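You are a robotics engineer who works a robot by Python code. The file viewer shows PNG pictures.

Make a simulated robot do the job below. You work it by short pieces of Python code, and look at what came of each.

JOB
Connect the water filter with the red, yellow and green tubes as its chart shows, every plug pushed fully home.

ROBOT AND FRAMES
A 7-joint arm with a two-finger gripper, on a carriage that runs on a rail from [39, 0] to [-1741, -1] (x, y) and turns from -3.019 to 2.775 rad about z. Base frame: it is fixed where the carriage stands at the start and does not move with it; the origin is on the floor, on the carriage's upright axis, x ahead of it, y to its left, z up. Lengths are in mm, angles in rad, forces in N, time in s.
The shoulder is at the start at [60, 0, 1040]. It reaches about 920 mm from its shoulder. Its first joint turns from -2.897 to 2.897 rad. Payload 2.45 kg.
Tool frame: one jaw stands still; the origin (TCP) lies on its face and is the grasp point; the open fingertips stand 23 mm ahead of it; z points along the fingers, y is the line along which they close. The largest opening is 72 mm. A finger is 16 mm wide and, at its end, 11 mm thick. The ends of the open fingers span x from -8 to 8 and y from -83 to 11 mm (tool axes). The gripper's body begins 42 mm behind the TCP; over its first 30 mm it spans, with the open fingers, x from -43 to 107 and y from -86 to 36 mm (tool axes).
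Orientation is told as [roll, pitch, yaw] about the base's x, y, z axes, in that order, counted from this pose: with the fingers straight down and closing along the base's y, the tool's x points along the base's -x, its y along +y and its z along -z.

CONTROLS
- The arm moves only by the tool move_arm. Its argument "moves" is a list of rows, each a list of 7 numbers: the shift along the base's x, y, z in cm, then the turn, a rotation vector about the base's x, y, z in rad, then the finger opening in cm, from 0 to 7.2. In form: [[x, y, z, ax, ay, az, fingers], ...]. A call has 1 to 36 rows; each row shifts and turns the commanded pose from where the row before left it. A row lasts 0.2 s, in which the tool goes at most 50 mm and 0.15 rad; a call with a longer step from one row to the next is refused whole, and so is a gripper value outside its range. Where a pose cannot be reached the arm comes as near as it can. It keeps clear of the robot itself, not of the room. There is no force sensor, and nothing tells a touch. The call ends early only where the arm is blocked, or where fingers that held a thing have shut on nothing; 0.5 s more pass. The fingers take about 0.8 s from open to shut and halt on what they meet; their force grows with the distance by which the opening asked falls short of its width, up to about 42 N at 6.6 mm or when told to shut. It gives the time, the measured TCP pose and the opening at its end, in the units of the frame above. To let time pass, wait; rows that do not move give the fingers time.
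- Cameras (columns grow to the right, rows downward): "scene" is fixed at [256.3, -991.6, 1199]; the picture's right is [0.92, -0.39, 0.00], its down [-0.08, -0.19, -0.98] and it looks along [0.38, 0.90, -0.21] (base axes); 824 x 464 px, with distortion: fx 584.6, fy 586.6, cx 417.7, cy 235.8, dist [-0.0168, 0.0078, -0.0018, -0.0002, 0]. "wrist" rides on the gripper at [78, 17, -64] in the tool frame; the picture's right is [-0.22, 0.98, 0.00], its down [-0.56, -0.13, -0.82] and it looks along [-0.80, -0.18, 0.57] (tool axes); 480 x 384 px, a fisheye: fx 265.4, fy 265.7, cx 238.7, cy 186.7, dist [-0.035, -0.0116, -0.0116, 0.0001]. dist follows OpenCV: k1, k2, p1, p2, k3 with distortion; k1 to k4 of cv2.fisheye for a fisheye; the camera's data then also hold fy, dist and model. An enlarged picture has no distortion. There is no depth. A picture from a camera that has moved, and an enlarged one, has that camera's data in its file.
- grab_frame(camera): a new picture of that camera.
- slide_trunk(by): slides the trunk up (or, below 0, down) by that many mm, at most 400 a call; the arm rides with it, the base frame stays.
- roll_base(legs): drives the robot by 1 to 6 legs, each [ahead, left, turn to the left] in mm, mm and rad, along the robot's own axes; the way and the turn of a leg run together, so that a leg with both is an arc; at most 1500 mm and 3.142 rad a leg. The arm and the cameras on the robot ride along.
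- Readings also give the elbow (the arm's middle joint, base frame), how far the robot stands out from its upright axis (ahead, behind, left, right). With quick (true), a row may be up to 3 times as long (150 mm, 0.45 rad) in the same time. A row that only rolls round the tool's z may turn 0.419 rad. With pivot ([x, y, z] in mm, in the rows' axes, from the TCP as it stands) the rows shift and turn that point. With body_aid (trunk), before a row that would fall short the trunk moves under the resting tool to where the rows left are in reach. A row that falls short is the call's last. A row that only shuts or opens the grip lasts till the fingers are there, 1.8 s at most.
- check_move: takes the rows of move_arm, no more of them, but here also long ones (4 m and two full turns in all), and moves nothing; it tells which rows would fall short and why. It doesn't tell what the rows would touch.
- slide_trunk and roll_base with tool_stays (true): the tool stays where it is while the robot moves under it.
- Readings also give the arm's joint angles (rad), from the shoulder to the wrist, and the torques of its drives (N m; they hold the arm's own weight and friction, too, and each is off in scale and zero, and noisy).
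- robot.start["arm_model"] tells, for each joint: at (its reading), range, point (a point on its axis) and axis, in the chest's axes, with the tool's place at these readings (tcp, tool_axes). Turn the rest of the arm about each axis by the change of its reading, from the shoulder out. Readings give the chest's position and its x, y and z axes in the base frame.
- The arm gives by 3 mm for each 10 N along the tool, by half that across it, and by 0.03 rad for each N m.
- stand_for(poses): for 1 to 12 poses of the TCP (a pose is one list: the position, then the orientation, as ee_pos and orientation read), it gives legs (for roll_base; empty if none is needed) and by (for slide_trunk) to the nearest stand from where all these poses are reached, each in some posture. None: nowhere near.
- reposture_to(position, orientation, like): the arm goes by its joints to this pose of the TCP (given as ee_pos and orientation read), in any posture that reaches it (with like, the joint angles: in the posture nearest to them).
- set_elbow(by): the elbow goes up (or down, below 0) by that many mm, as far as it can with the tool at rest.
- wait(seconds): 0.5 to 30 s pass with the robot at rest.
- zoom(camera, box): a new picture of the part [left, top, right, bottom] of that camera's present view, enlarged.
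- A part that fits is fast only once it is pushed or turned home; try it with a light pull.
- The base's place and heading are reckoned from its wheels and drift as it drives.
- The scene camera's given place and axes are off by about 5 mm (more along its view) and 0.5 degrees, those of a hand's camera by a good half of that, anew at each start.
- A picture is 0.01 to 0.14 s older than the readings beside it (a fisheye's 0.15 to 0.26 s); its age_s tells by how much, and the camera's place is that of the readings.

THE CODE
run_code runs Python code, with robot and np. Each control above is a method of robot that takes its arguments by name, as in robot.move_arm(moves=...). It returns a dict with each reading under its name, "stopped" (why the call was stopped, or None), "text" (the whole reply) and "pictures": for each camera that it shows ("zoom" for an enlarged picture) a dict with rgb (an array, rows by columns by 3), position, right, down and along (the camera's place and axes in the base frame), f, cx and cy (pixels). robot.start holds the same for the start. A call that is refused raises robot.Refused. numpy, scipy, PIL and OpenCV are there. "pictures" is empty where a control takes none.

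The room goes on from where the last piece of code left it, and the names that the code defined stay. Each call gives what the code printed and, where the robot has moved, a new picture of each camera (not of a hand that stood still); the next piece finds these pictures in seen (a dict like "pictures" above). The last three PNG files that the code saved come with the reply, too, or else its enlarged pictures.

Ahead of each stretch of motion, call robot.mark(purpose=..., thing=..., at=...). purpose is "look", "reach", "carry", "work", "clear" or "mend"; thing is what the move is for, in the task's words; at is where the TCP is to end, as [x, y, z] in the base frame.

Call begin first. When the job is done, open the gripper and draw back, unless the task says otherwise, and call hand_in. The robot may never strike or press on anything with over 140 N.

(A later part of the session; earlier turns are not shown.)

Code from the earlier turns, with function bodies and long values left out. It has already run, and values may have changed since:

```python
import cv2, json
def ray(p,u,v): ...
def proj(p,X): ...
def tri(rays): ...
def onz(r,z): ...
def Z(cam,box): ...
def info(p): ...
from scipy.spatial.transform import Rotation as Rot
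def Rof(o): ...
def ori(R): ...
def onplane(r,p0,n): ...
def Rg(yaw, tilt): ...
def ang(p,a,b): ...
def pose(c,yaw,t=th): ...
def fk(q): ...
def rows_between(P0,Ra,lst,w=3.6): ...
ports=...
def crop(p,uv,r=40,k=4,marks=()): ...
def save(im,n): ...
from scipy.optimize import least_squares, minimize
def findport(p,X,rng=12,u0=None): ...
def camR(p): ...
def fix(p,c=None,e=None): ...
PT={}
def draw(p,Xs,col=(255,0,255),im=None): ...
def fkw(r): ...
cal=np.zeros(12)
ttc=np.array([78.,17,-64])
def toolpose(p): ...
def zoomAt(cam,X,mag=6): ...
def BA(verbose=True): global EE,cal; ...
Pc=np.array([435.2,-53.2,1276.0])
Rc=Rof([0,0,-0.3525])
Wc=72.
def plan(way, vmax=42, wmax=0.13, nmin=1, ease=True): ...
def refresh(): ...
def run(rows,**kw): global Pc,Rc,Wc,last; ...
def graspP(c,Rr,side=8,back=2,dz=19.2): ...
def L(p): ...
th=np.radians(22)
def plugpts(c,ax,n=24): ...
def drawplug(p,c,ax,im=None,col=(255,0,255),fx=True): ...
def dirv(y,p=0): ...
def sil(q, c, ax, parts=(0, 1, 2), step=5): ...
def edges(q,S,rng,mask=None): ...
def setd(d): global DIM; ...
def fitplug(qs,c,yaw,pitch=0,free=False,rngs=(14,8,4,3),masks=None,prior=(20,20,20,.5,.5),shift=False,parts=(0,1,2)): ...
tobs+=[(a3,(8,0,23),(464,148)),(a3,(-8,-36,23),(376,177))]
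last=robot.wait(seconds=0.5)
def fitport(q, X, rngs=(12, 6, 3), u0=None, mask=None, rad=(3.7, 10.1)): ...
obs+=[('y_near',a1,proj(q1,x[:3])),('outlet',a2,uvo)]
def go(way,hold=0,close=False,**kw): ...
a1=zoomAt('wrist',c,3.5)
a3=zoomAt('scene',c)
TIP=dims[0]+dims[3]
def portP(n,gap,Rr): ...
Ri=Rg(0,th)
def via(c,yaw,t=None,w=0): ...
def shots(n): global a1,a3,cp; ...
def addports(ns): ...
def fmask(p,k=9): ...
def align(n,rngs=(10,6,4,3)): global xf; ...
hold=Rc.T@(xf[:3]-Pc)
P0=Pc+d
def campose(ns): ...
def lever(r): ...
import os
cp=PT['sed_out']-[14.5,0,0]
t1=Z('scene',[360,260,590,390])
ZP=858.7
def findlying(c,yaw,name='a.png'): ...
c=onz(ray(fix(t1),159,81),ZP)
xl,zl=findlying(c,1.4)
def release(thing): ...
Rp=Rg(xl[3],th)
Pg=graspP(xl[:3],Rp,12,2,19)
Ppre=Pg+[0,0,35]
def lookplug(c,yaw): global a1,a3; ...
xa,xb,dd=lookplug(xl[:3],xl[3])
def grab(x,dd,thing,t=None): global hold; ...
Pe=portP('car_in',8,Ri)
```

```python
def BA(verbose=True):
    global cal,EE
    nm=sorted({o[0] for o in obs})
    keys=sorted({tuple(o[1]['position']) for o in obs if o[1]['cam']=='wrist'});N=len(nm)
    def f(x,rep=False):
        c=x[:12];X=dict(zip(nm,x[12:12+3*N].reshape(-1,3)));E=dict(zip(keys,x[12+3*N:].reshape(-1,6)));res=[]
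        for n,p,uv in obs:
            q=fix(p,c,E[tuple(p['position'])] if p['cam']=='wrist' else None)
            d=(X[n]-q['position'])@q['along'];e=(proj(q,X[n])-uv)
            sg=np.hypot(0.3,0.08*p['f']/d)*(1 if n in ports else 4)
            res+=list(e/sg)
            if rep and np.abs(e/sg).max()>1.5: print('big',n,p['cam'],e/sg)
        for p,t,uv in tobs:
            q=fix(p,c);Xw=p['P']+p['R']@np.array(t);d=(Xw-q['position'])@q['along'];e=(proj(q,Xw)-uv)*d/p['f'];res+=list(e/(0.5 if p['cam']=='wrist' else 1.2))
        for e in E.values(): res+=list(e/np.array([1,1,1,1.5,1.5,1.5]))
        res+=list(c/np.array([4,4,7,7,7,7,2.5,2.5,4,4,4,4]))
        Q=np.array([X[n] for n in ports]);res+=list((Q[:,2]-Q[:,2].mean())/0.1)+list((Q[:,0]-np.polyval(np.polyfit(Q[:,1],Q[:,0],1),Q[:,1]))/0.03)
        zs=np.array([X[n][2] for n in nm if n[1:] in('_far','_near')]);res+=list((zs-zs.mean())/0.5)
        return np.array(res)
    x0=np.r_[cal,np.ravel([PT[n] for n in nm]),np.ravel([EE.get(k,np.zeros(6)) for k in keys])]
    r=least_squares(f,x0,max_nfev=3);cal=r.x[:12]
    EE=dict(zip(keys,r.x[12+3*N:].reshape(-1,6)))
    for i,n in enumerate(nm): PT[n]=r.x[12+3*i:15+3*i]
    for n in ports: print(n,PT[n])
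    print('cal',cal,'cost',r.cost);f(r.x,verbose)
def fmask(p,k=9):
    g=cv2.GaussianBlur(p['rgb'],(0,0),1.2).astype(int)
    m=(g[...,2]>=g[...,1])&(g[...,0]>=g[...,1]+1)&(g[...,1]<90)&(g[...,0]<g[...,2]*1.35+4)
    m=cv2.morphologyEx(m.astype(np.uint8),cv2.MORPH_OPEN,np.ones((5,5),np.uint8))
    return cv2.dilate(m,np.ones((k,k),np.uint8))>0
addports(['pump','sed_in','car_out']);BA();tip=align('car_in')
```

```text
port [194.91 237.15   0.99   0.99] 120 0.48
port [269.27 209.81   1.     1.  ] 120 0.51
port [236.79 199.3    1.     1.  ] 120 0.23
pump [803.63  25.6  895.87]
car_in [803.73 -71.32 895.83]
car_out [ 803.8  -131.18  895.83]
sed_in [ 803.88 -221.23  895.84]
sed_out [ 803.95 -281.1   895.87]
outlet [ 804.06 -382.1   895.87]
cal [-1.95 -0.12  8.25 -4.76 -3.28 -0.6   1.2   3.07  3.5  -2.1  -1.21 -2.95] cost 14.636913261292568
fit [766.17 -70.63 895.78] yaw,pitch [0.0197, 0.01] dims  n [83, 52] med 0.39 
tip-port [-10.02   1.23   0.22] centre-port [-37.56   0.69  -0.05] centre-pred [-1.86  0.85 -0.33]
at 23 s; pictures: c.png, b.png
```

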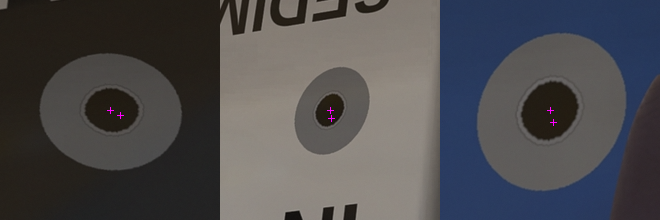

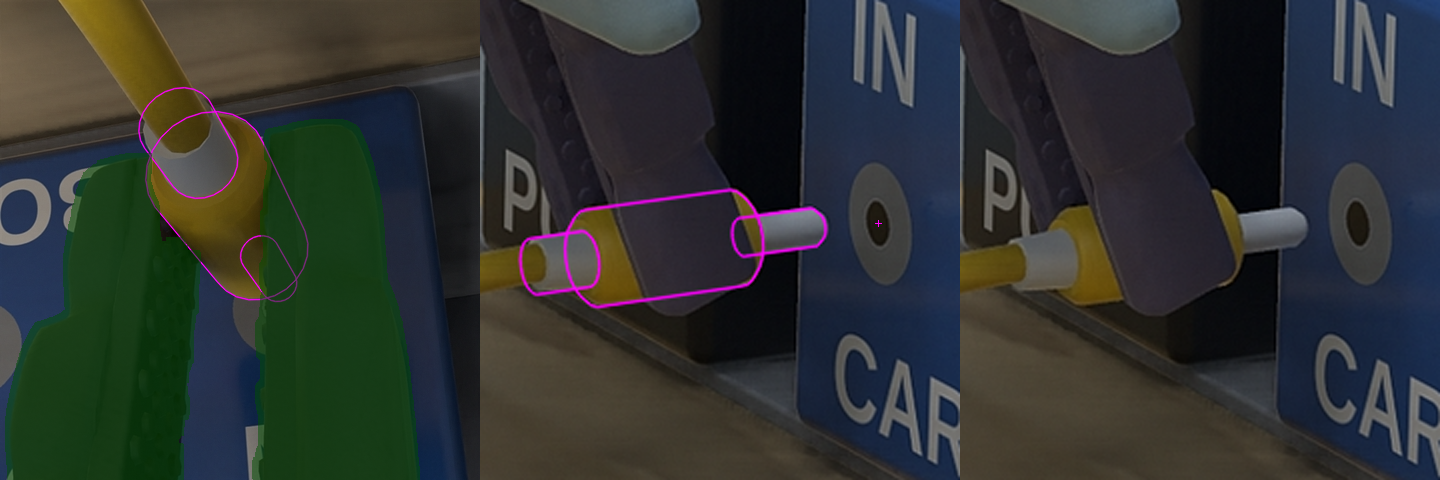

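```python
def insert(n,thing,refs,over=22):
    global hold,P0,cp
    hold=Rc.T@(xf[:3]-Pc);tt=Rc.T@(xf[:3]+dirv(*xf[3:5])*TIP-Pc)
    Rn=Rot.from_rotvec([0,0.7*xf[4],-0.7*xf[3]]).as_matrix()@Rc
    P0=PT[n]-Rn@tt
    robot.mark(purpose='work',thing=thing,at=L(P0+[14,0,0]))
    go([(P0-[5,0,0],Rn,0),(P0+[6,0,0],Rn,0)],vmax=5.5,hold=1,ease=False)
    shots(n);campose(refs);cp=cp-[2,0,0];tip=align(n)
    if (tip-PT[n])[0]<2.5: raise RuntimeError('not entered')
    go([(P0+[over,0,0],Rc,0)],vmax=5,hold=1)
    shots(n);campose(refs);cp=PT[n]-[14,0,0];align(n)
    os.remove('a.png');os.remove('c.png')
def pull(n,thing,refs):
    global cp
    robot.mark(purpose='work',thing='light pull on '+thing,at=L(P0+[12,0,0]))
    go([(P0+[11.8,0,0],Rc,0)],vmax=5.5,hold=1,ease=False)
    shots(n);campose(refs);cp=PT[n]-[14,0,0];align(n)
    os.remove('a.png');os.remove('c.png')
insert('car_in','yellow tube plug into CARBON IN',['pump','sed_in','car_out'])
```

```text
rows 4 t 24.0 stopped None cmd [775.13 -65.44 913.75] err [-1.63 -0.36  0.05] rot err mrad [0.08 2.94 5.78] w 12.2
  q [-0.161, 0.915, 0.211, 1.365, -0.433, 0.593, -0.016] tau [0.88, -24.96, 1.59, -8.26, -0.39, -1.03, -0.01] elbow [432.9, -78.3, 1257.9] chest [36.0, 1.0, 1039.2]
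port [193.47 242.37   1.     1.  ] 120 0.56
port [280.52 217.53   0.99   0.99] 120 0.71
port [245.06 211.58   1.     1.  ] 120 0.26
cam err [-0.08  0.55 -0.62 -0.07 -0.73  0.83]
fit [780.09 -71.54 895.62] yaw,pitch [0.0056, 0.0028] dims  n [91, 49] med 0.46 
tip-port [ 3.91 -0.06 -0.14] centre-port [-23.64  -0.22  -0.21] centre-pred [-0.09 -0.06 -0.13]
rows 5 t 25.0 stopped None cmd [791.13 -65.44 913.75] err [-7.83  0.74 -0.85] rot err mrad [ 1.19 14.93  0.14] w 12.2
  q [-0.166, 0.944, 0.215, 1.295, -0.44, 0.656, -0.042] tau [0.12, -27.69, 1.76, -14.34, -0.65, -4.94, -0.07] elbow [437.2, -76.4, 1247.5] chest [34.3, -0.0, 1039.8]
port [194.01 242.57   1.02   1.02] 120 0.54
port [264.13 221.1    1.     1.01] 120 0.65
port [228.83 212.28   1.02   1.01] 120 0.33
cam err [ 0.92  0.14  1.62 -0.02  0.03  0.69]
fit [790.25 -71.24 896.07] yaw,pitch [-0.0023, -0.0147] dims  n [88, 37] med 0.29 
tip-port [14.06  0.02 -0.17] centre-port [-13.48   0.08   0.23] centre-pred [0.52 0.08 0.23]
at 25 s; pictures: scene, wrist, b.png
```

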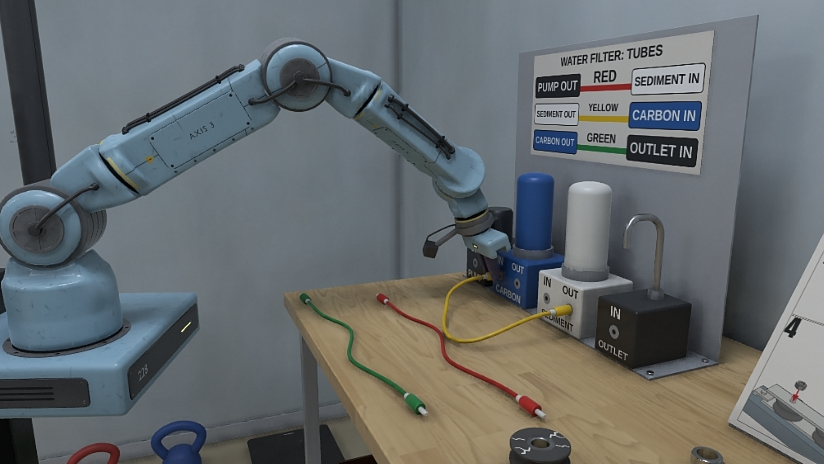

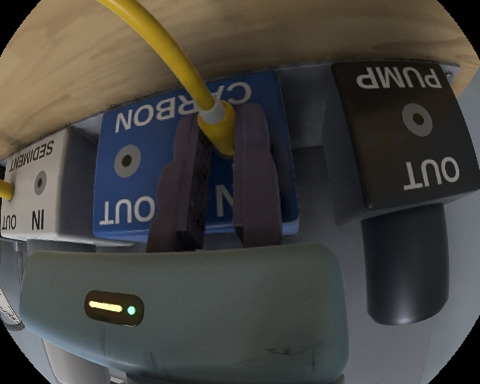

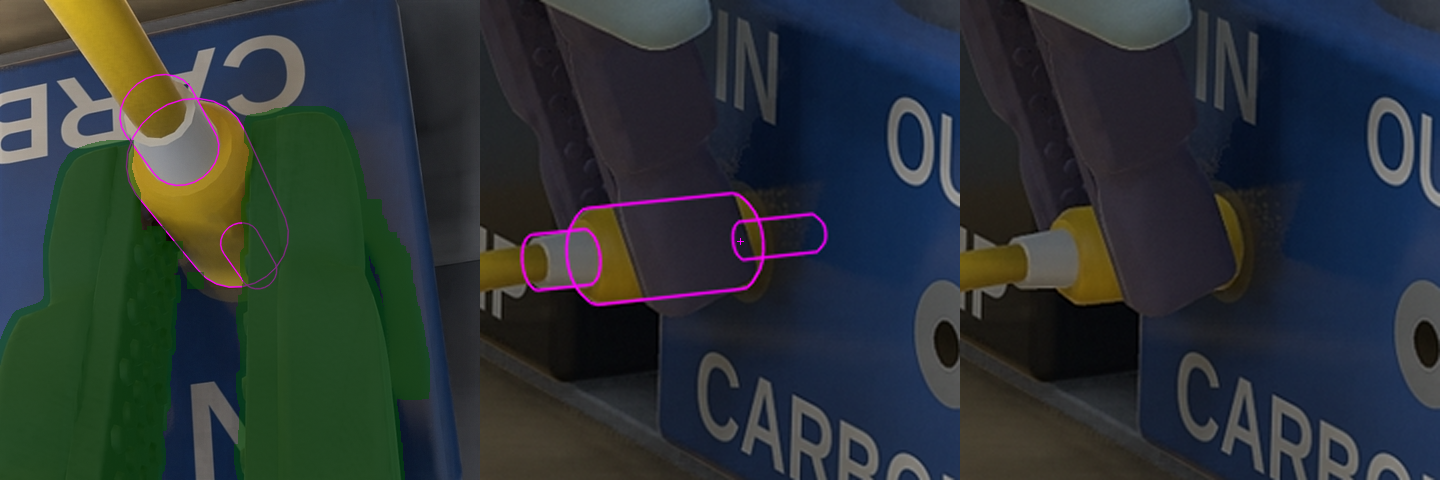

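```python
pull('car_in','yellow tube plug in CARBON IN',['pump','sed_in','car_out'])
xl,zl=findlying(PT['r_far'],1.64,'e.png')
t1=Z('scene',[370,260,590,385]);t1['cam']='scene';save(t1['rgb'],'d.png')
```

```text
rows 3 t 25.7 stopped None cmd [780.93 -65.44 913.75] err [ 1.97  0.64 -1.35] rot err mrad [ 2.81 -3.09  8.89] w 12.2
  q [-0.162, 0.93, 0.215, 1.326, -0.435, 0.614, -0.03] tau [1.89, -25.19, 1.09, -6.91, -0.28, 0.24, 0.04] elbow [436.0, -77.2, 1253.0] chest [37.9, 0.1, 1040.1]
port [186.55 249.79   1.01   1.01] 120 0.53
port [273.79 224.41   1.     1.  ] 120 0.61
port [234.43 217.74   1.01   1.  ] 120 0.29
cam err [ 0.94 -0.2   0.44  0.07 -0.5   0.74]
fit [790.17 -71.47 895.81] yaw,pitch [0.0037, 0.0046] dims  n [80, 36] med 0.29 
tip-port [13.98 -0.05  0.11] centre-port [-13.57  -0.15  -0.02] centre-pred [ 0.43 -0.15 -0.02]
fit [592.16 -14.83 858.7 ] yaw,pitch [1.6243, -0.0002] dims  n [63] med 0.2
at 26 s; pictures: scene, wrist, b.png, e.png, d.png
```

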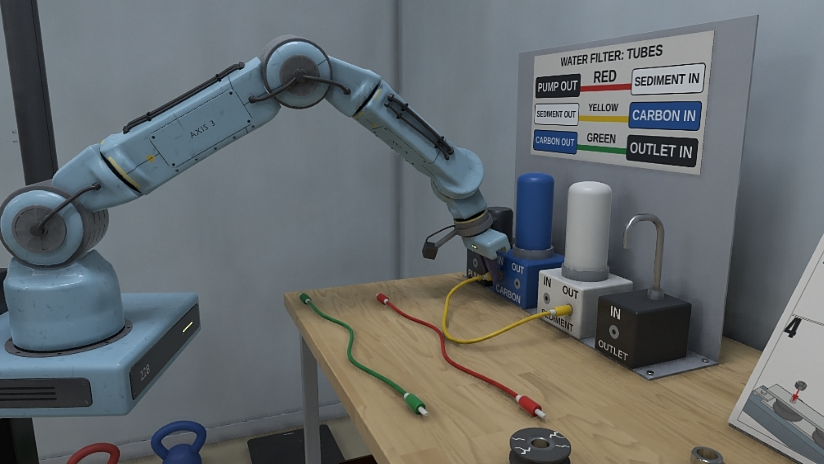

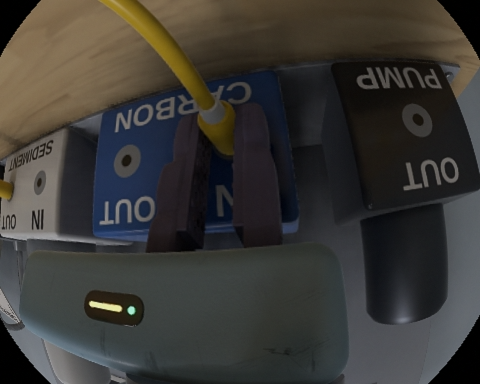

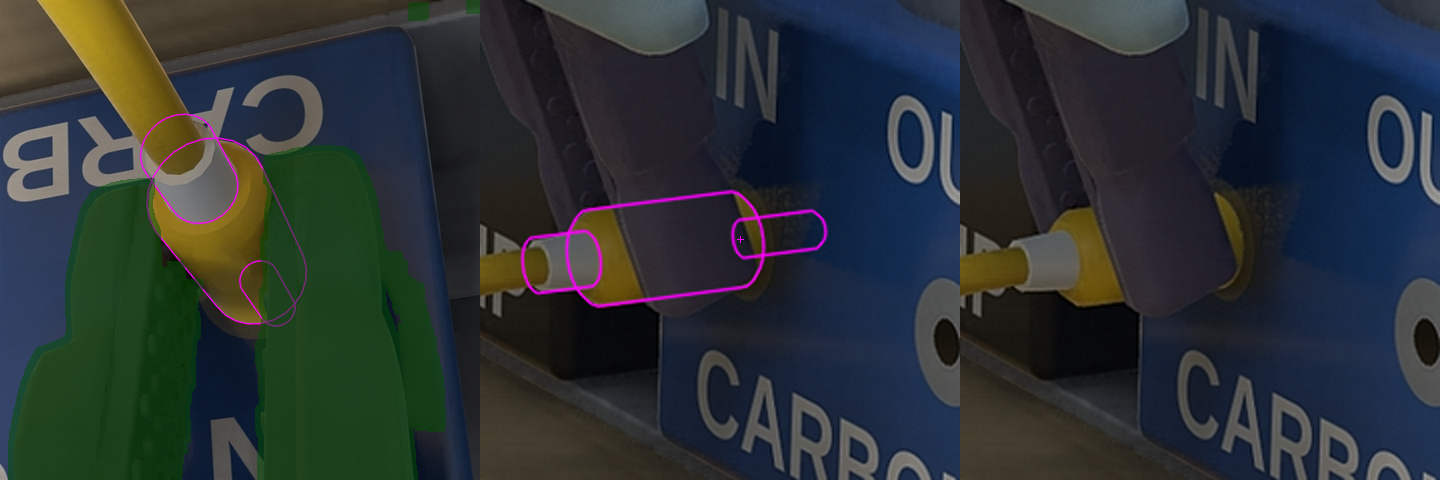

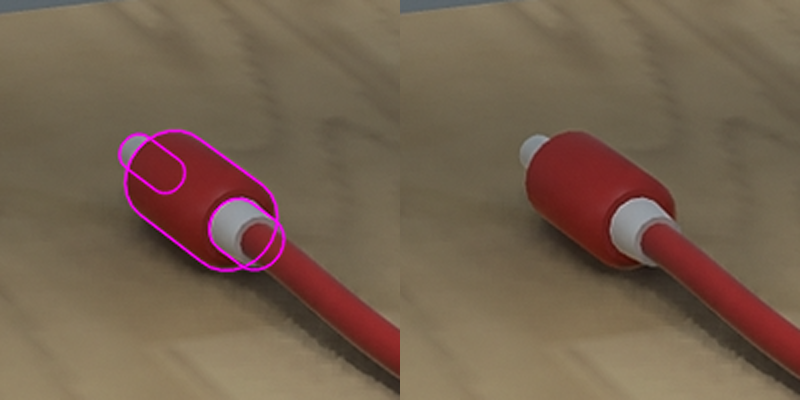

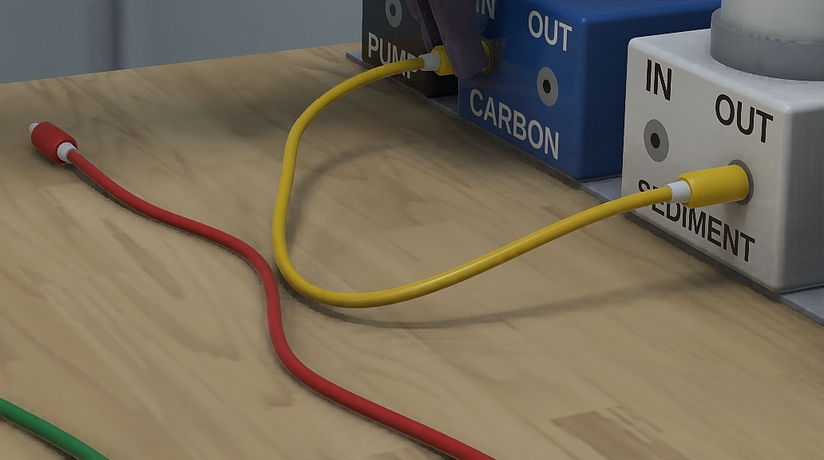

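```python
xl,zl=findlying(PT['r_near'],-1.5,'e.png')
release('yellow tube plug in CARBON IN')
Rp=Rg(xl[3],th);Pg=graspP(xl[:3],Rp,12,2,19);Ppre=Pg+[0,0,35]
robot.mark(purpose='reach',thing='red tube, right plug',at=L(Pg))
go([((735,-110,965),Rg(-0.2,th),34),((645,-365,950),Rg(-1.25,th),34),(Ppre,Rp,34)],hold=2)
xa,xb,dd=lookplug(xl[:3],xl[3])
```

```text
fit [ 619.85 -455.82  858.7 ] yaw,pitch [-1.5148, 0.0007] dims  n [128] med 0.21 
rows 5 t 27.4 stopped None cmd [772.13 -61.29 939.78] err [-0.73 -0.71 -1.28] rot err mrad [ 2.77 -4.1  -1.11] w 30.4
  q [-0.166, 0.871, 0.215, 1.368, -0.429, 0.635, -0.024] tau [-0.04, -24.37, 2.21, -7.91, -0.27, -0.25, -0.06] elbow [422.7, -73.4, 1272.2] chest [35.6, -0.3, 1039.1]
rows 14 t 30.4 stopped None cmd [ 631.32 -446.04  911.32] err [-0.62 -0.86 -0.42] rot err mrad [ 1.22 -4.58 -3.3 ] w 33.6
  q [0.061, 0.998, -0.351, 1.223, -0.232, 0.833, 0.737] tau [-0.1, -26.08, -2.02, -6.99, -0.37, -0.24, -0.01] elbow [418.4, -178.2, 1227.5] chest [35.5, -0.3, 1039.1]
fit [ 620.59 -457.14  857.99] yaw,pitch [-1.5071, 0.0013] dims  n [179] med 0.24 
fit [ 620.58 -456.91  858.08] yaw,pitch [-1.5081, 0.001] dims  n [175, 103] med 0.33 
Pm-Pc [-0.29 -0.01 -0.16]
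at 30 s; pictures: scene, wrist, e.png, a.png
```

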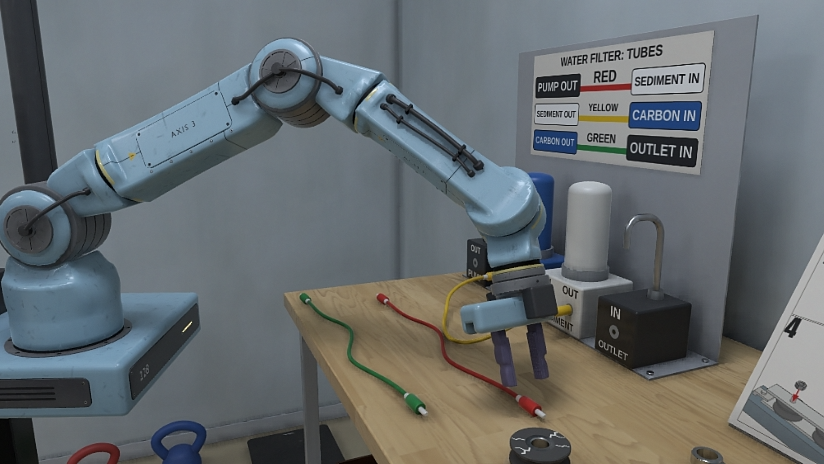

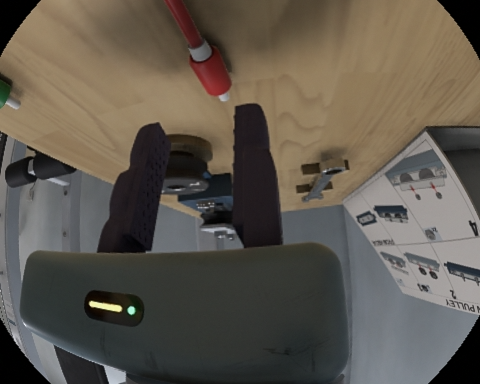

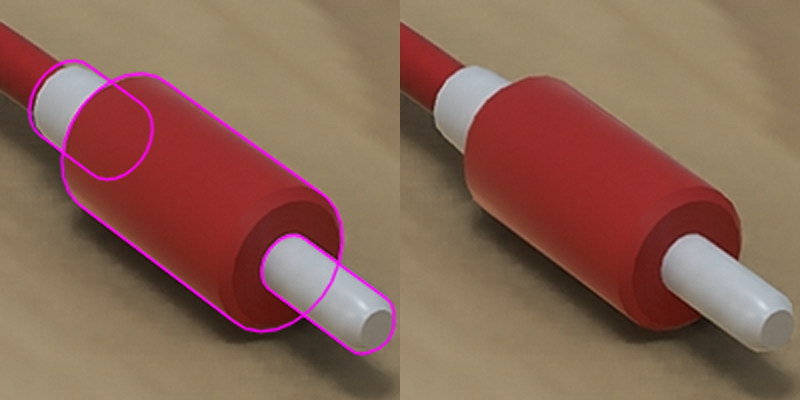

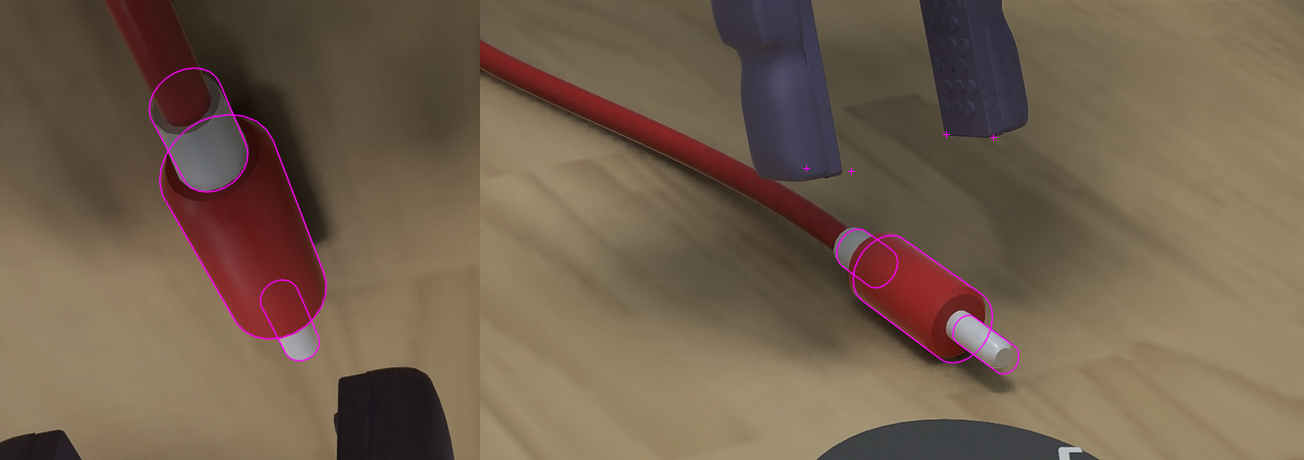

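```python
grab(xb,dd,'red tube, right plug')
Pe=portP('sed_in',7,Ri)
robot.mark(purpose='carry',thing='red tube plug to SEDIMENT IN',at=L(Pe))
go([via((626,-447,885),-1.35),via((690,-355,938),-0.6),via((738,-262,932),-0.12),via((757,-226,905),0),(Pe,Ri,0)],hold=2)
shots('sed_in');addports(['outlet','car_out']);BA();tip=align('sed_in')
```

```text
rows 4 t 32.0 stopped None cmd [ 628.29 -447.3   875.85] err [ 0.21  0.3  -2.15] rot err mrad [ 2.25 -4.51 -2.07] w 13.0
  q [0.066, 1.045, -0.346, 1.243, -0.209, 0.752, 0.764] tau [-0.33, -25.58, -1.95, -7.32, -0.3, -0.17, 0.0] elbow [423.5, -183.3, 1210.0] chest [35.5, -0.3, 1039.1]
rows 15 t 35.1 stopped None cmd [ 760.21 -214.43  913.45] err [-0.61 -0.77 -1.25] rot err mrad [ 2.78 -1.02  5.13] w 13.0
  q [0.131, 0.96, 0.316, 1.292, -0.401, 0.648, -0.339] tau [-0.05, -25.95, 2.38, -7.27, -0.11, -0.49, 0.09] elbow [411.9, -174.6, 1244.2] chest [35.4, -0.3, 1039.1]
port [268.65 218.11   1.     1.01] 120 0.46
port [205.82 243.58   1.02   1.01] 120 0.31
pump [803.62  25.36 895.97]
car_in [803.69 -71.55 895.93]
car_out [ 803.74 -131.4   895.93]
sed_in [ 803.79 -221.44  895.93]
sed_out [ 803.85 -281.3   895.97]
outlet [ 803.92 -382.28  895.97]
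cal [-2.19 -0.09  8.23 -4.7  -3.   -0.64  1.18  3.05  3.61 -2.18 -1.42 -2.77] cost 15.029628014507106
fit [ 767.39 -221.68  896.55] yaw,pitch [0.0067, 0.0023] dims  n [70, 53] med 0.37 
tip-port [-8.85 -0.06  0.68] centre-port [-36.4   -0.24   0.61] centre-pred [-1.94 -0.44  0.71]
at 36 s; pictures: scene, wrist, a.png, c.png, b.png
```

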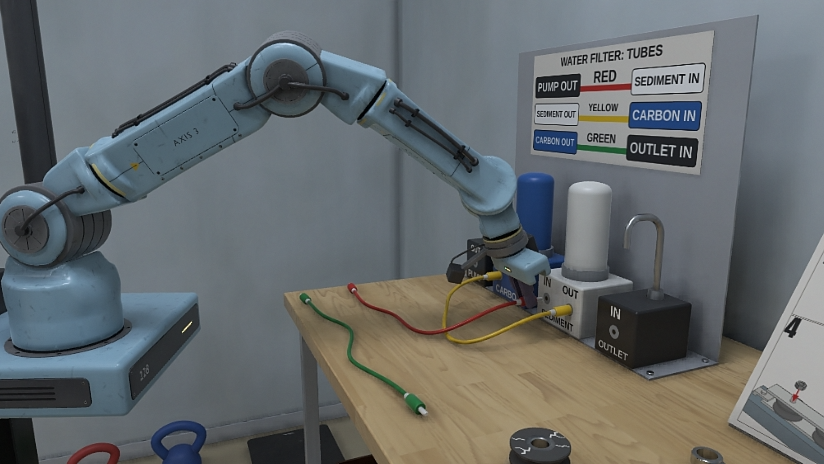

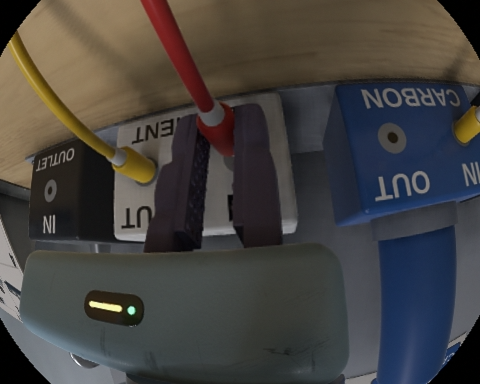

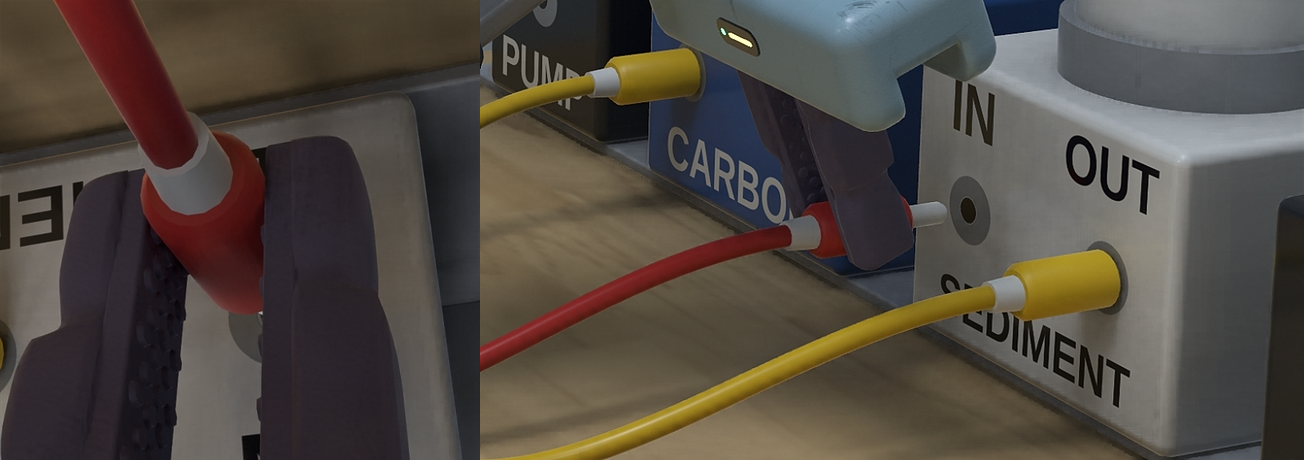

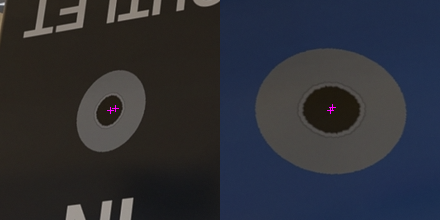

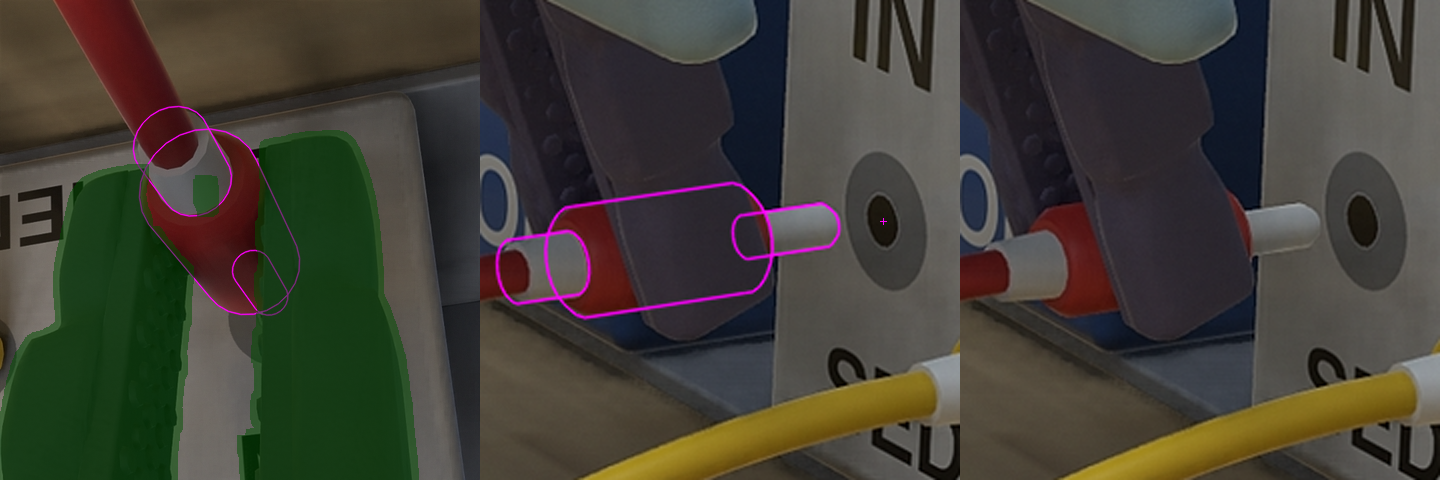

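```python
insert('sed_in','red tube plug into SEDIMENT IN',['outlet','car_out'])
assert (xf[:3]-PT['sed_in'])[0]>-14.0
pull('sed_in','red tube plug in SEDIMENT IN',['outlet','car_out'])
t1=Z('scene',[320,255,560,390]);t1['cam']='scene';save(t1['rgb'],'d.png')
```

```text
rows 4 t 37.8 stopped None cmd [ 775.13 -214.22  912.83] err [-2.53 -1.48 -2.03] rot err mrad [ 5.57  0.3  -0.09] w 13.0
  q [0.11, 0.991, 0.305, 1.216, -0.408, 0.696, -0.344] tau [-0.27, -26.68, 2.76, -8.5, -0.05, -1.18, -0.12] elbow [421.0, -168.9, 1229.8] chest [35.2, -0.3, 1039.1]
port [278.65 212.56   1.     1.  ] 120 0.49
port [193.24 232.31   1.01   1.  ] 120 0.43
cam err [ 0.83  0.94 -0.18 -0.17  0.26  0.57]
fit [ 781.14 -221.28  895.92] yaw,pitch [-0.0033, 0.0008] dims  n [68, 46] med 0.43 
tip-port [4.89 0.07 0.01] centre-port [-22.66   0.16  -0.01] centre-pred [0.89 0.22 0.01]
rows 5 t 39.0 stopped None cmd [ 791.13 -214.22  912.83] err [-9.03 -1.48 -1.13] rot err mrad [ 9.42 13.25 -4.65] w 13.0
  q [0.093, 1.025, 0.3, 1.138, -0.419, 0.764, -0.367] tau [-3.82, -28.84, 3.93, -14.38, -0.18, -5.18, -0.05] elbow [427.3, -168.7, 1219.4] chest [34.4, 0.3, 1039.8]
port [252.51 218.51   1.     1.  ] 120 0.5
port [190.78 248.7    1.01   1.  ] 120 0.54
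cam err [ 0.83 -0.28 -0.28 -0.03  0.59 -0.86]
fit [ 790.19 -220.79  896.77] yaw,pitch [0.0205, 0.0279] dims  n [56, 36] med 0.28 
tip-port [13.93  1.22  1.61] centre-port [-13.6    0.65   0.84] centre-pred [0.4  0.65 0.84]
rows 3 t 39.6 stopped None cmd [ 780.93 -214.22  912.83] err [ 0.77 -1.58 -1.63] rot err mrad [ 2.77 -3.68  0.8 ] w 13.0
  q [0.101, 1.011, 0.305, 1.175, -0.412, 0.717, -0.358] tau [0.01, -25.9, 2.1, -7.51, -0.16, -0.02, 0.07] elbow [424.6, -169.4, 1223.5] chest [37.6, -0.2, 1038.7]
port [250.79 212.38   0.99   1.  ] 120 0.47
port [189.12 231.75   1.01   1.  ] 120 0.45
cam err [ 1.51  1.46  0.23 -0.24  0.57  0.9 ]
fit [ 790.09 -221.1   896.52] yaw,pitch [0.0303, 0.0463] dims  n [48, 34] med 0.45 
tip-port [13.81  1.18  1.86] centre-port [-13.7    0.34   0.58] centre-pred [0.3  0.34 0.58]
at 40 s; pictures: scene, wrist, b.png, d.png
```

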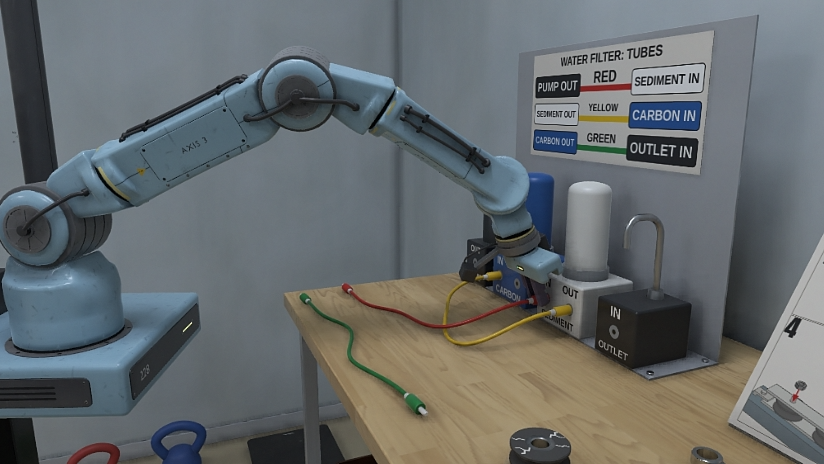

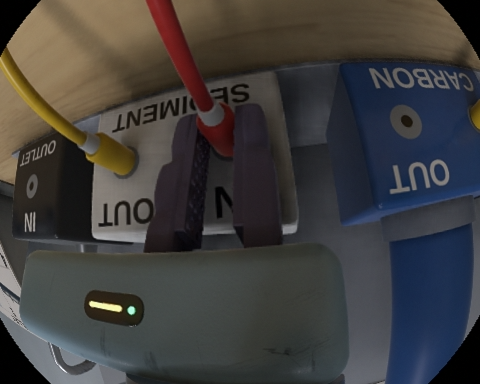

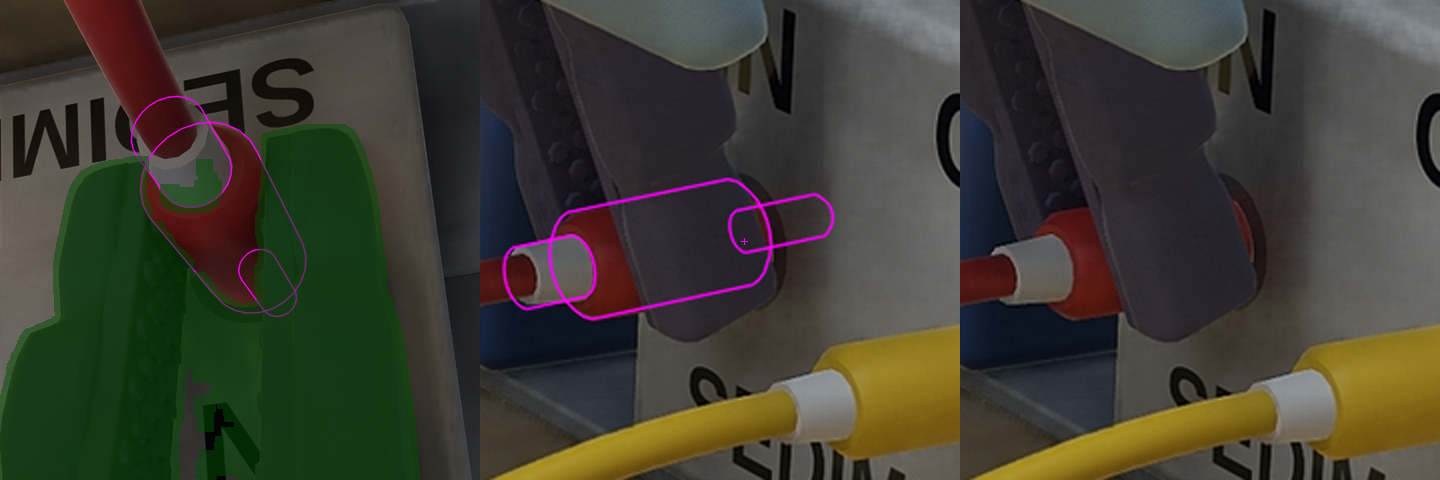

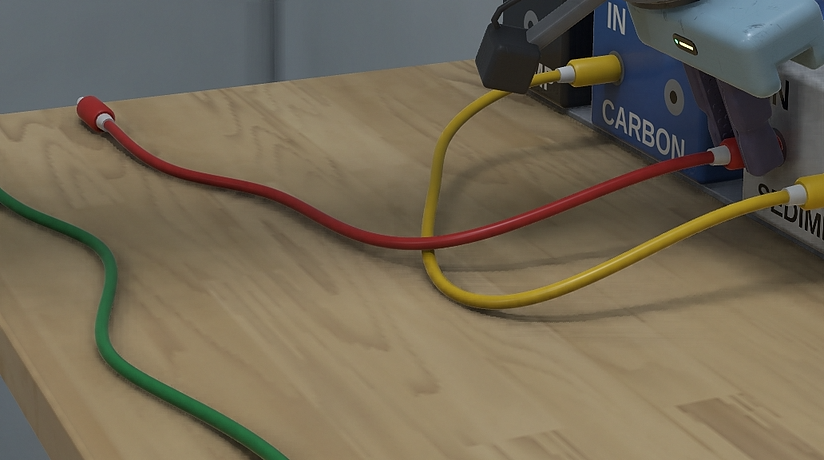

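```python
ZP=858.3
c=onz(ray(fix(t1),95.5,113.5),ZP);print(c)
xl,zl=findlying(c,1.62,'e.png')
assert np.linalg.norm(xl[:3]-c)<8
release('red tube plug in SEDIMENT IN')
Rp=Rg(xl[3],th);Pg=graspP(xl[:3],Rp,12,2,19);Ppre=Pg+[0,0,35]
robot.mark(purpose='reach',thing='red tube, left plug',at=L(Pg))
go([((725,-175,965),Rg(0.25,th),34),(Ppre+[25,-40,35],Rg(xl[3]-0.2,th),34),(Ppre,Rp,34)],hold=2)
xa,xb,dd=lookplug(xl[:3],xl[3])
def seated(ns):
    ims=[]
    for n in ns:
        z=zoomAt('scene',PT[n]-[14,0,0]);q=fix(z)
        x=fitplug([q],PT[n]-[14,0,0],0,0,prior=(5,.05,.5,.005,.02),rngs=(8,4,3),parts=(0,));print(n,x[:3]-PT[n])
        ims.append(crop(z,proj(q,x[:3]),80,3))
    save(np.hstack(ims) if len(ims)<=3 else np.vstack([np.hstack(ims[:3]),np.hstack((ims[3:]+[0*ims[0]]*2)[:3])]),'f.png')
seated(['car_in','sed_in','sed_out'])
```

```text
[549.98  74.04 858.3 ]
fit [549.71  72.93 858.3 ] yaw,pitch [1.6017, -0.0001] dims  n [56] med 0.07 
rows 5 t 41.3 stopped None cmd [ 771.98 -210.17  938.81] err [-0.98 -0.73 -1.51] rot err mrad [ 2.77 -3.68  0.8 ] w 28.5
  q [0.108, 0.949, 0.309, 1.225, -0.407, 0.731, -0.356] tau [-0.12, -25.31, 2.53, -7.75, -0.12, -0.23, -0.06] elbow [410.7, -164.9, 1248.2] chest [37.3, -0.2, 1038.7]
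rows 15 t 44.3 stopped None cmd [537.99  63.44 910.92] err [-1.49 -1.44 -0.52] rot err mrad [-0.    0.93  3.69] w 33.5
  q [0.262, 0.829, 0.906, 2.056, -0.642, 0.606, -1.243] tau [0.09, -17.96, 5.4, -4.64, 0.06, -0.25, -0.02] elbow [369.9, -177.6, 1299.1] chest [36.0, 1.3, 1039.5]
fit [550.38  73.22 857.75] yaw,pitch [1.6132, 0.0032] dims  n [180] med 0.23 
fit [550.39  73.29 857.7 ] yaw,pitch [1.613, 0.003] dims  n [180, 58] med 0.25 
Pm-Pc [-1.27 -0.92 -0.07]
fit [790.13 -71.55 895.82] yaw,pitch [0.0007, 0.0062] dims  n [46] med 0.02 
car_in [-13.56  -0.    -0.11]
fit [ 790.23 -221.44  895.8 ] yaw,pitch [0.0008, 0.0062] dims  n [52] med 0.04 
sed_in [-13.57   0.    -0.13]
fit [ 790.29 -281.3   895.79] yaw,pitch [0.0011, 0.0086] dims  n [56] med 0.02 
sed_out [-13.55  -0.    -0.18]
at 44 s; pictures: scene, wrist, e.png, a.png, f.png
```

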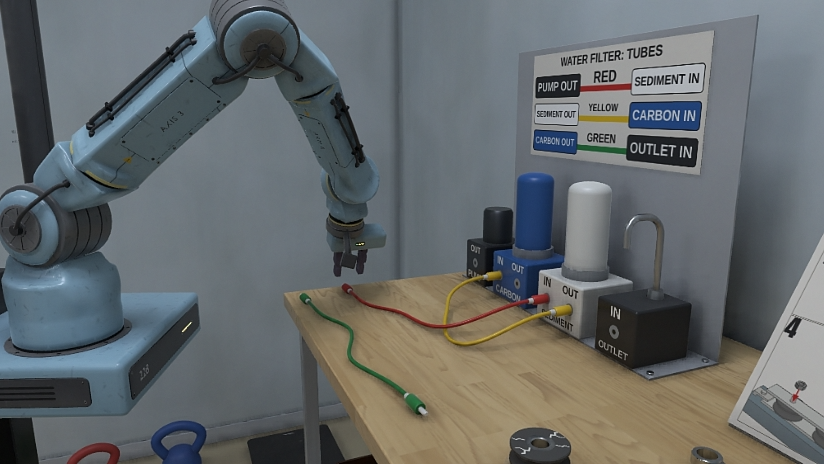

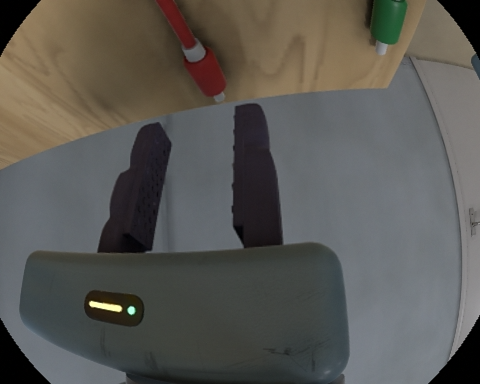

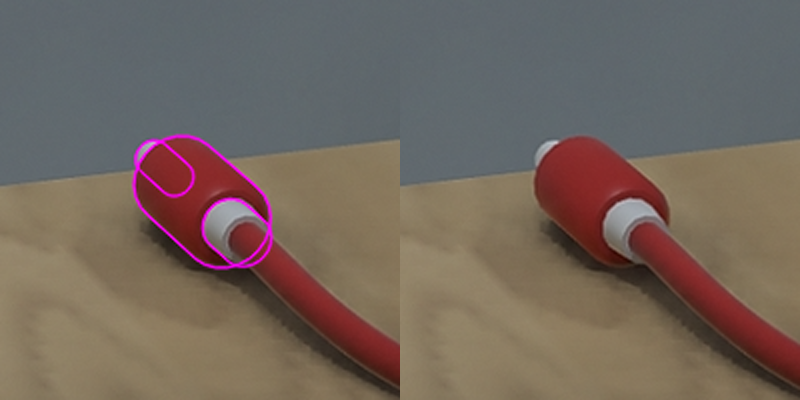

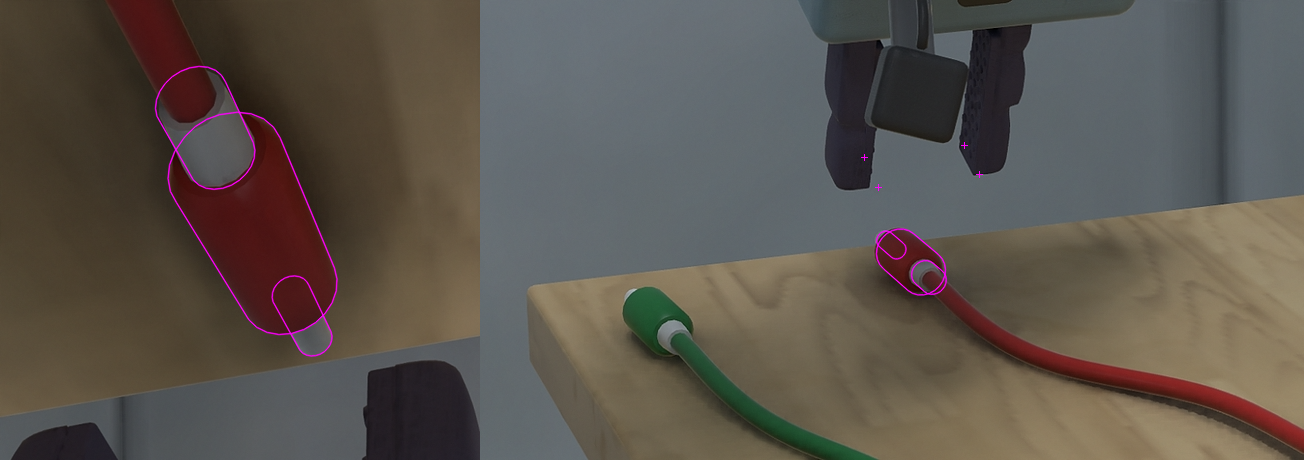

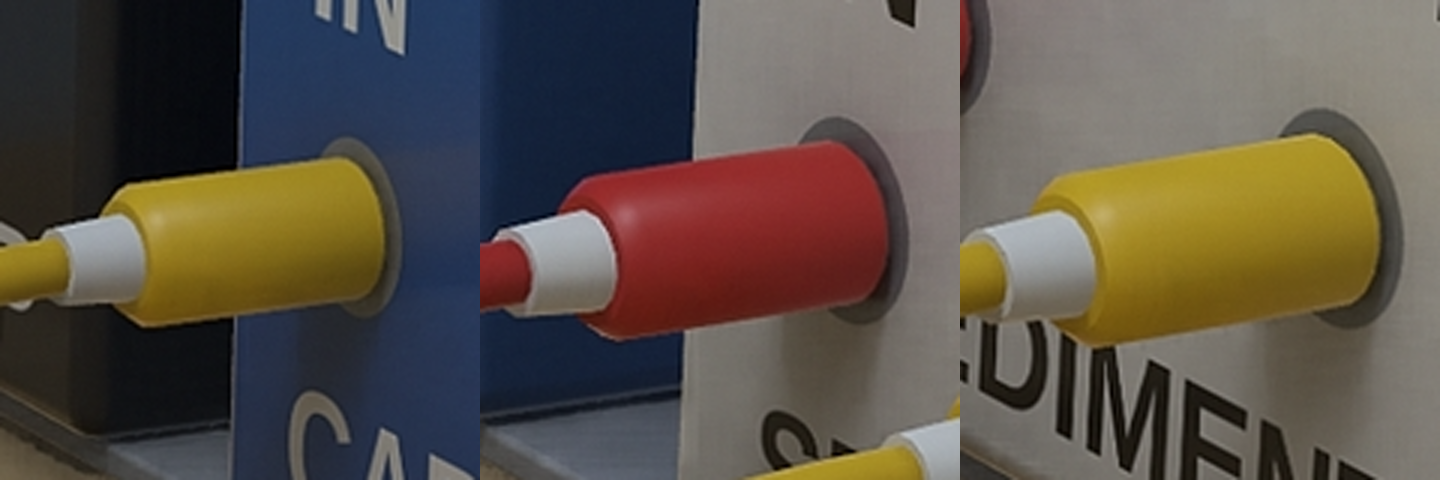

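```python
grab(xb,dd,'red tube, left plug')
Pe=portP('pump',7,Ri)
robot.mark(purpose='carry',thing='red tube plug to PUMP OUT',at=L(Pe))
go([via((562,72,878),1.5),via((655,60,908),0.8),via((738,33,902),0.15),(Pe,Ri,0)],hold=2)
shots('pump')
```

```text
rows 5 t 46.1 stopped None cmd [544.05  64.76 875.39] err [ 0.05 -1.16 -1.39] rot err mrad [-0.12  3.71 -2.52] w 12.7
  q [0.209, 0.895, 0.834, 2.035, -0.674, 0.543, -1.218] tau [-0.28, -19.01, 5.28, -3.94, -0.04, -0.21, 0.03] elbow [391.6, -172.2, 1275.0] chest [36.1, 1.3, 1039.5]
rows 15 t 49.2 stopped None cmd [759.95  32.16 913.58] err [ 0.15 -0.86 -0.98] rot err mrad [-0.   -5.03 -0.  ] w 12.7
  q [-0.415, 0.873, 0.038, 1.443, -0.274, 0.515, 0.068] tau [-0.4, -24.09, 0.9, -7.02, -0.22, -0.39, 0.0] elbow [427.4, 1.3, 1270.4] chest [36.1, 1.3, 1039.5]
at 49 s; pictures: scene, wrist, a.png
```

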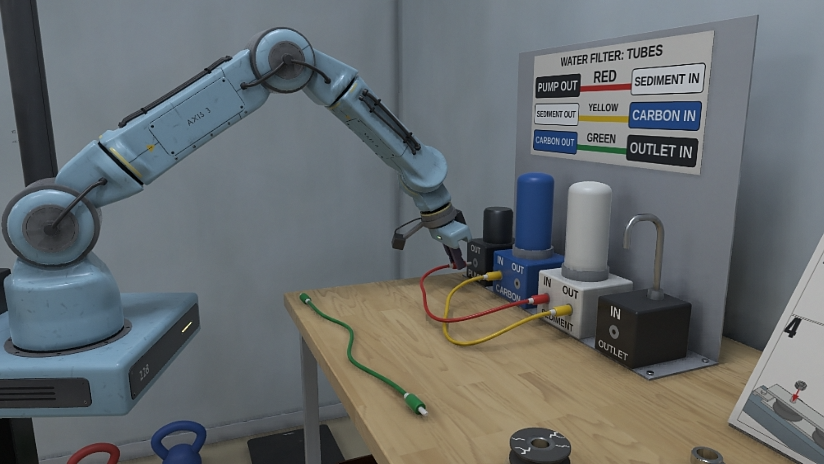

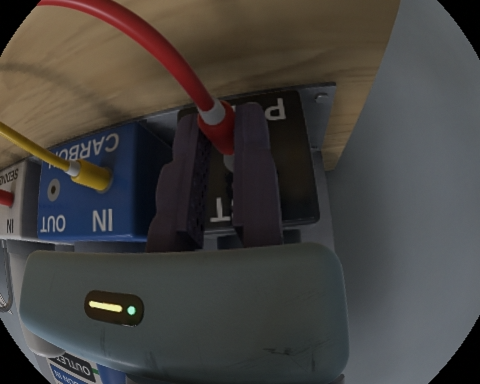

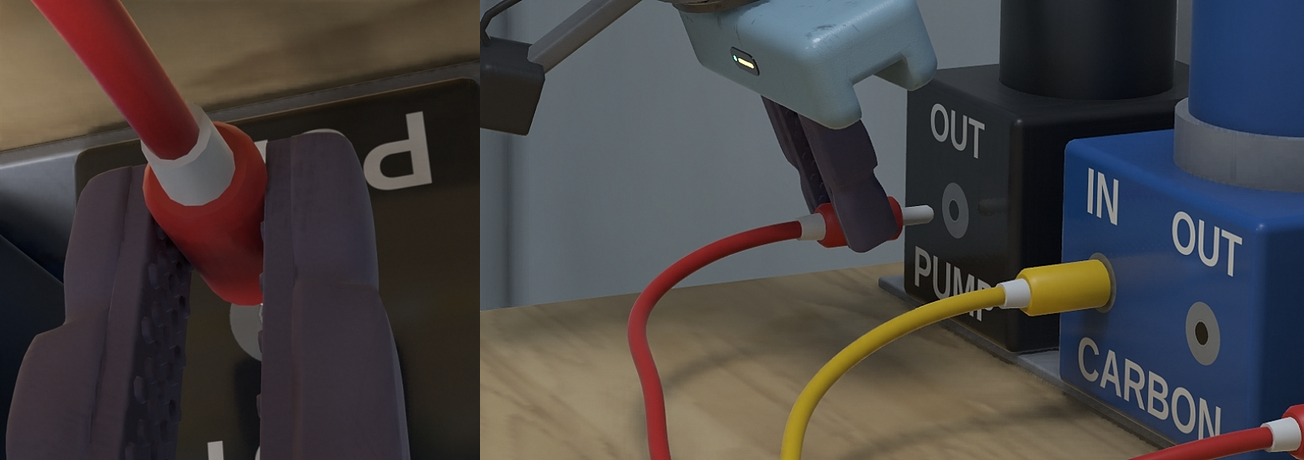

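```python
def campose2(n,ns=(),plugs=()):
    O=[]
    for m in ns:
        z=zoomAt('wrist',PT[m],6);O.append((PT[m],z,fitport(fix(z),PT[m],(20,12,5,3),rad=(3.5,9.5))))
    for m in plugs:
        X=PT[m]-[13.56,0,0.13];z=zoomAt('wrist',X,5);q=fix(z)
        x=fitplug([q],X,0,0,prior=(3,3,3,.003,.003),rngs=(18,10,5,3),parts=(0,));O.append((X,z,proj(q,x[:3])))
    base=lambda e:np.r_[np.ravel([proj(fix(z,e=e),X)-uv for X,z,uv in O])/1.5,e/np.array([1,1,1,1.5,1.5,1.5])]
    e=least_squares(base,np.zeros(6)).x;print('cam err 0',e)
    a=np.radians(np.arange(100,175,4));ci=np.stack([0*a,np.cos(a),np.sin(a)],1);X=PT[n]+ci*9.55
    for rng in (12,6,3):
        q=fix(a1,e=e);U=proj(q,X);t=np.gradient(U,axis=0);N=np.stack([t[:,1],-t[:,0]],1);N/=np.linalg.norm(N,axis=1)[:,None]
        fe=proj(fix(a1),a1['P']+a1['R']@[8,-1.2,5])[0]
        E=edges(q,[(0,i,0,0,U[i],N[i]) for i in range(len(a)) if U[i,0]<fe],rng)
        f=lambda e:np.r_[base(e),[(proj(fix(a1,e=e),X[i])-p)@nn/2 for _,i,_,_,p,nn in E]]
        r=least_squares(f,e,loss='soft_l1');e=r.x
    print('cam err',e,len(E),r.fun.round(1));EE[tuple(a1['position'])]=e
    q=fix(a1,e=e);save(crop(a1,proj(q,PT[n]),70,3,proj(q,X[::2])),'c.png')
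campose2('pump',['car_out'],['car_in']);tip=align('pump')
```

```text
port [268.04 219.08   1.     1.  ] 120 0.48
fit [790.75 -72.67 895.88] yaw,pitch [-0.0007, 0.0008] dims  n [86] med 0.03 
cam err 0 [ 0.29 -0.31  0.21  0.07  0.2  -0.03]
cam err [ 0.36 -0.29  0.13  0.07  0.2   0.04] 9 [ 0.1  0.2 -0.1 -0.3  0.4 -0.3  0.1  0.   0.1  0.   0.1  0.1 -0.  -0.  -0.  -0.  -0.  -0.1 -0.1]
fit [766.76  25.43 895.48] yaw,pitch [0.005, 0.0017] dims  n [61, 50] med 0.34 
tip-port [-9.31  0.21 -0.44] centre-port [-36.86   0.07  -0.48] centre-pred [-2.31  0.07 -0.48]
at 49 s; pictures: c.png, b.png
```

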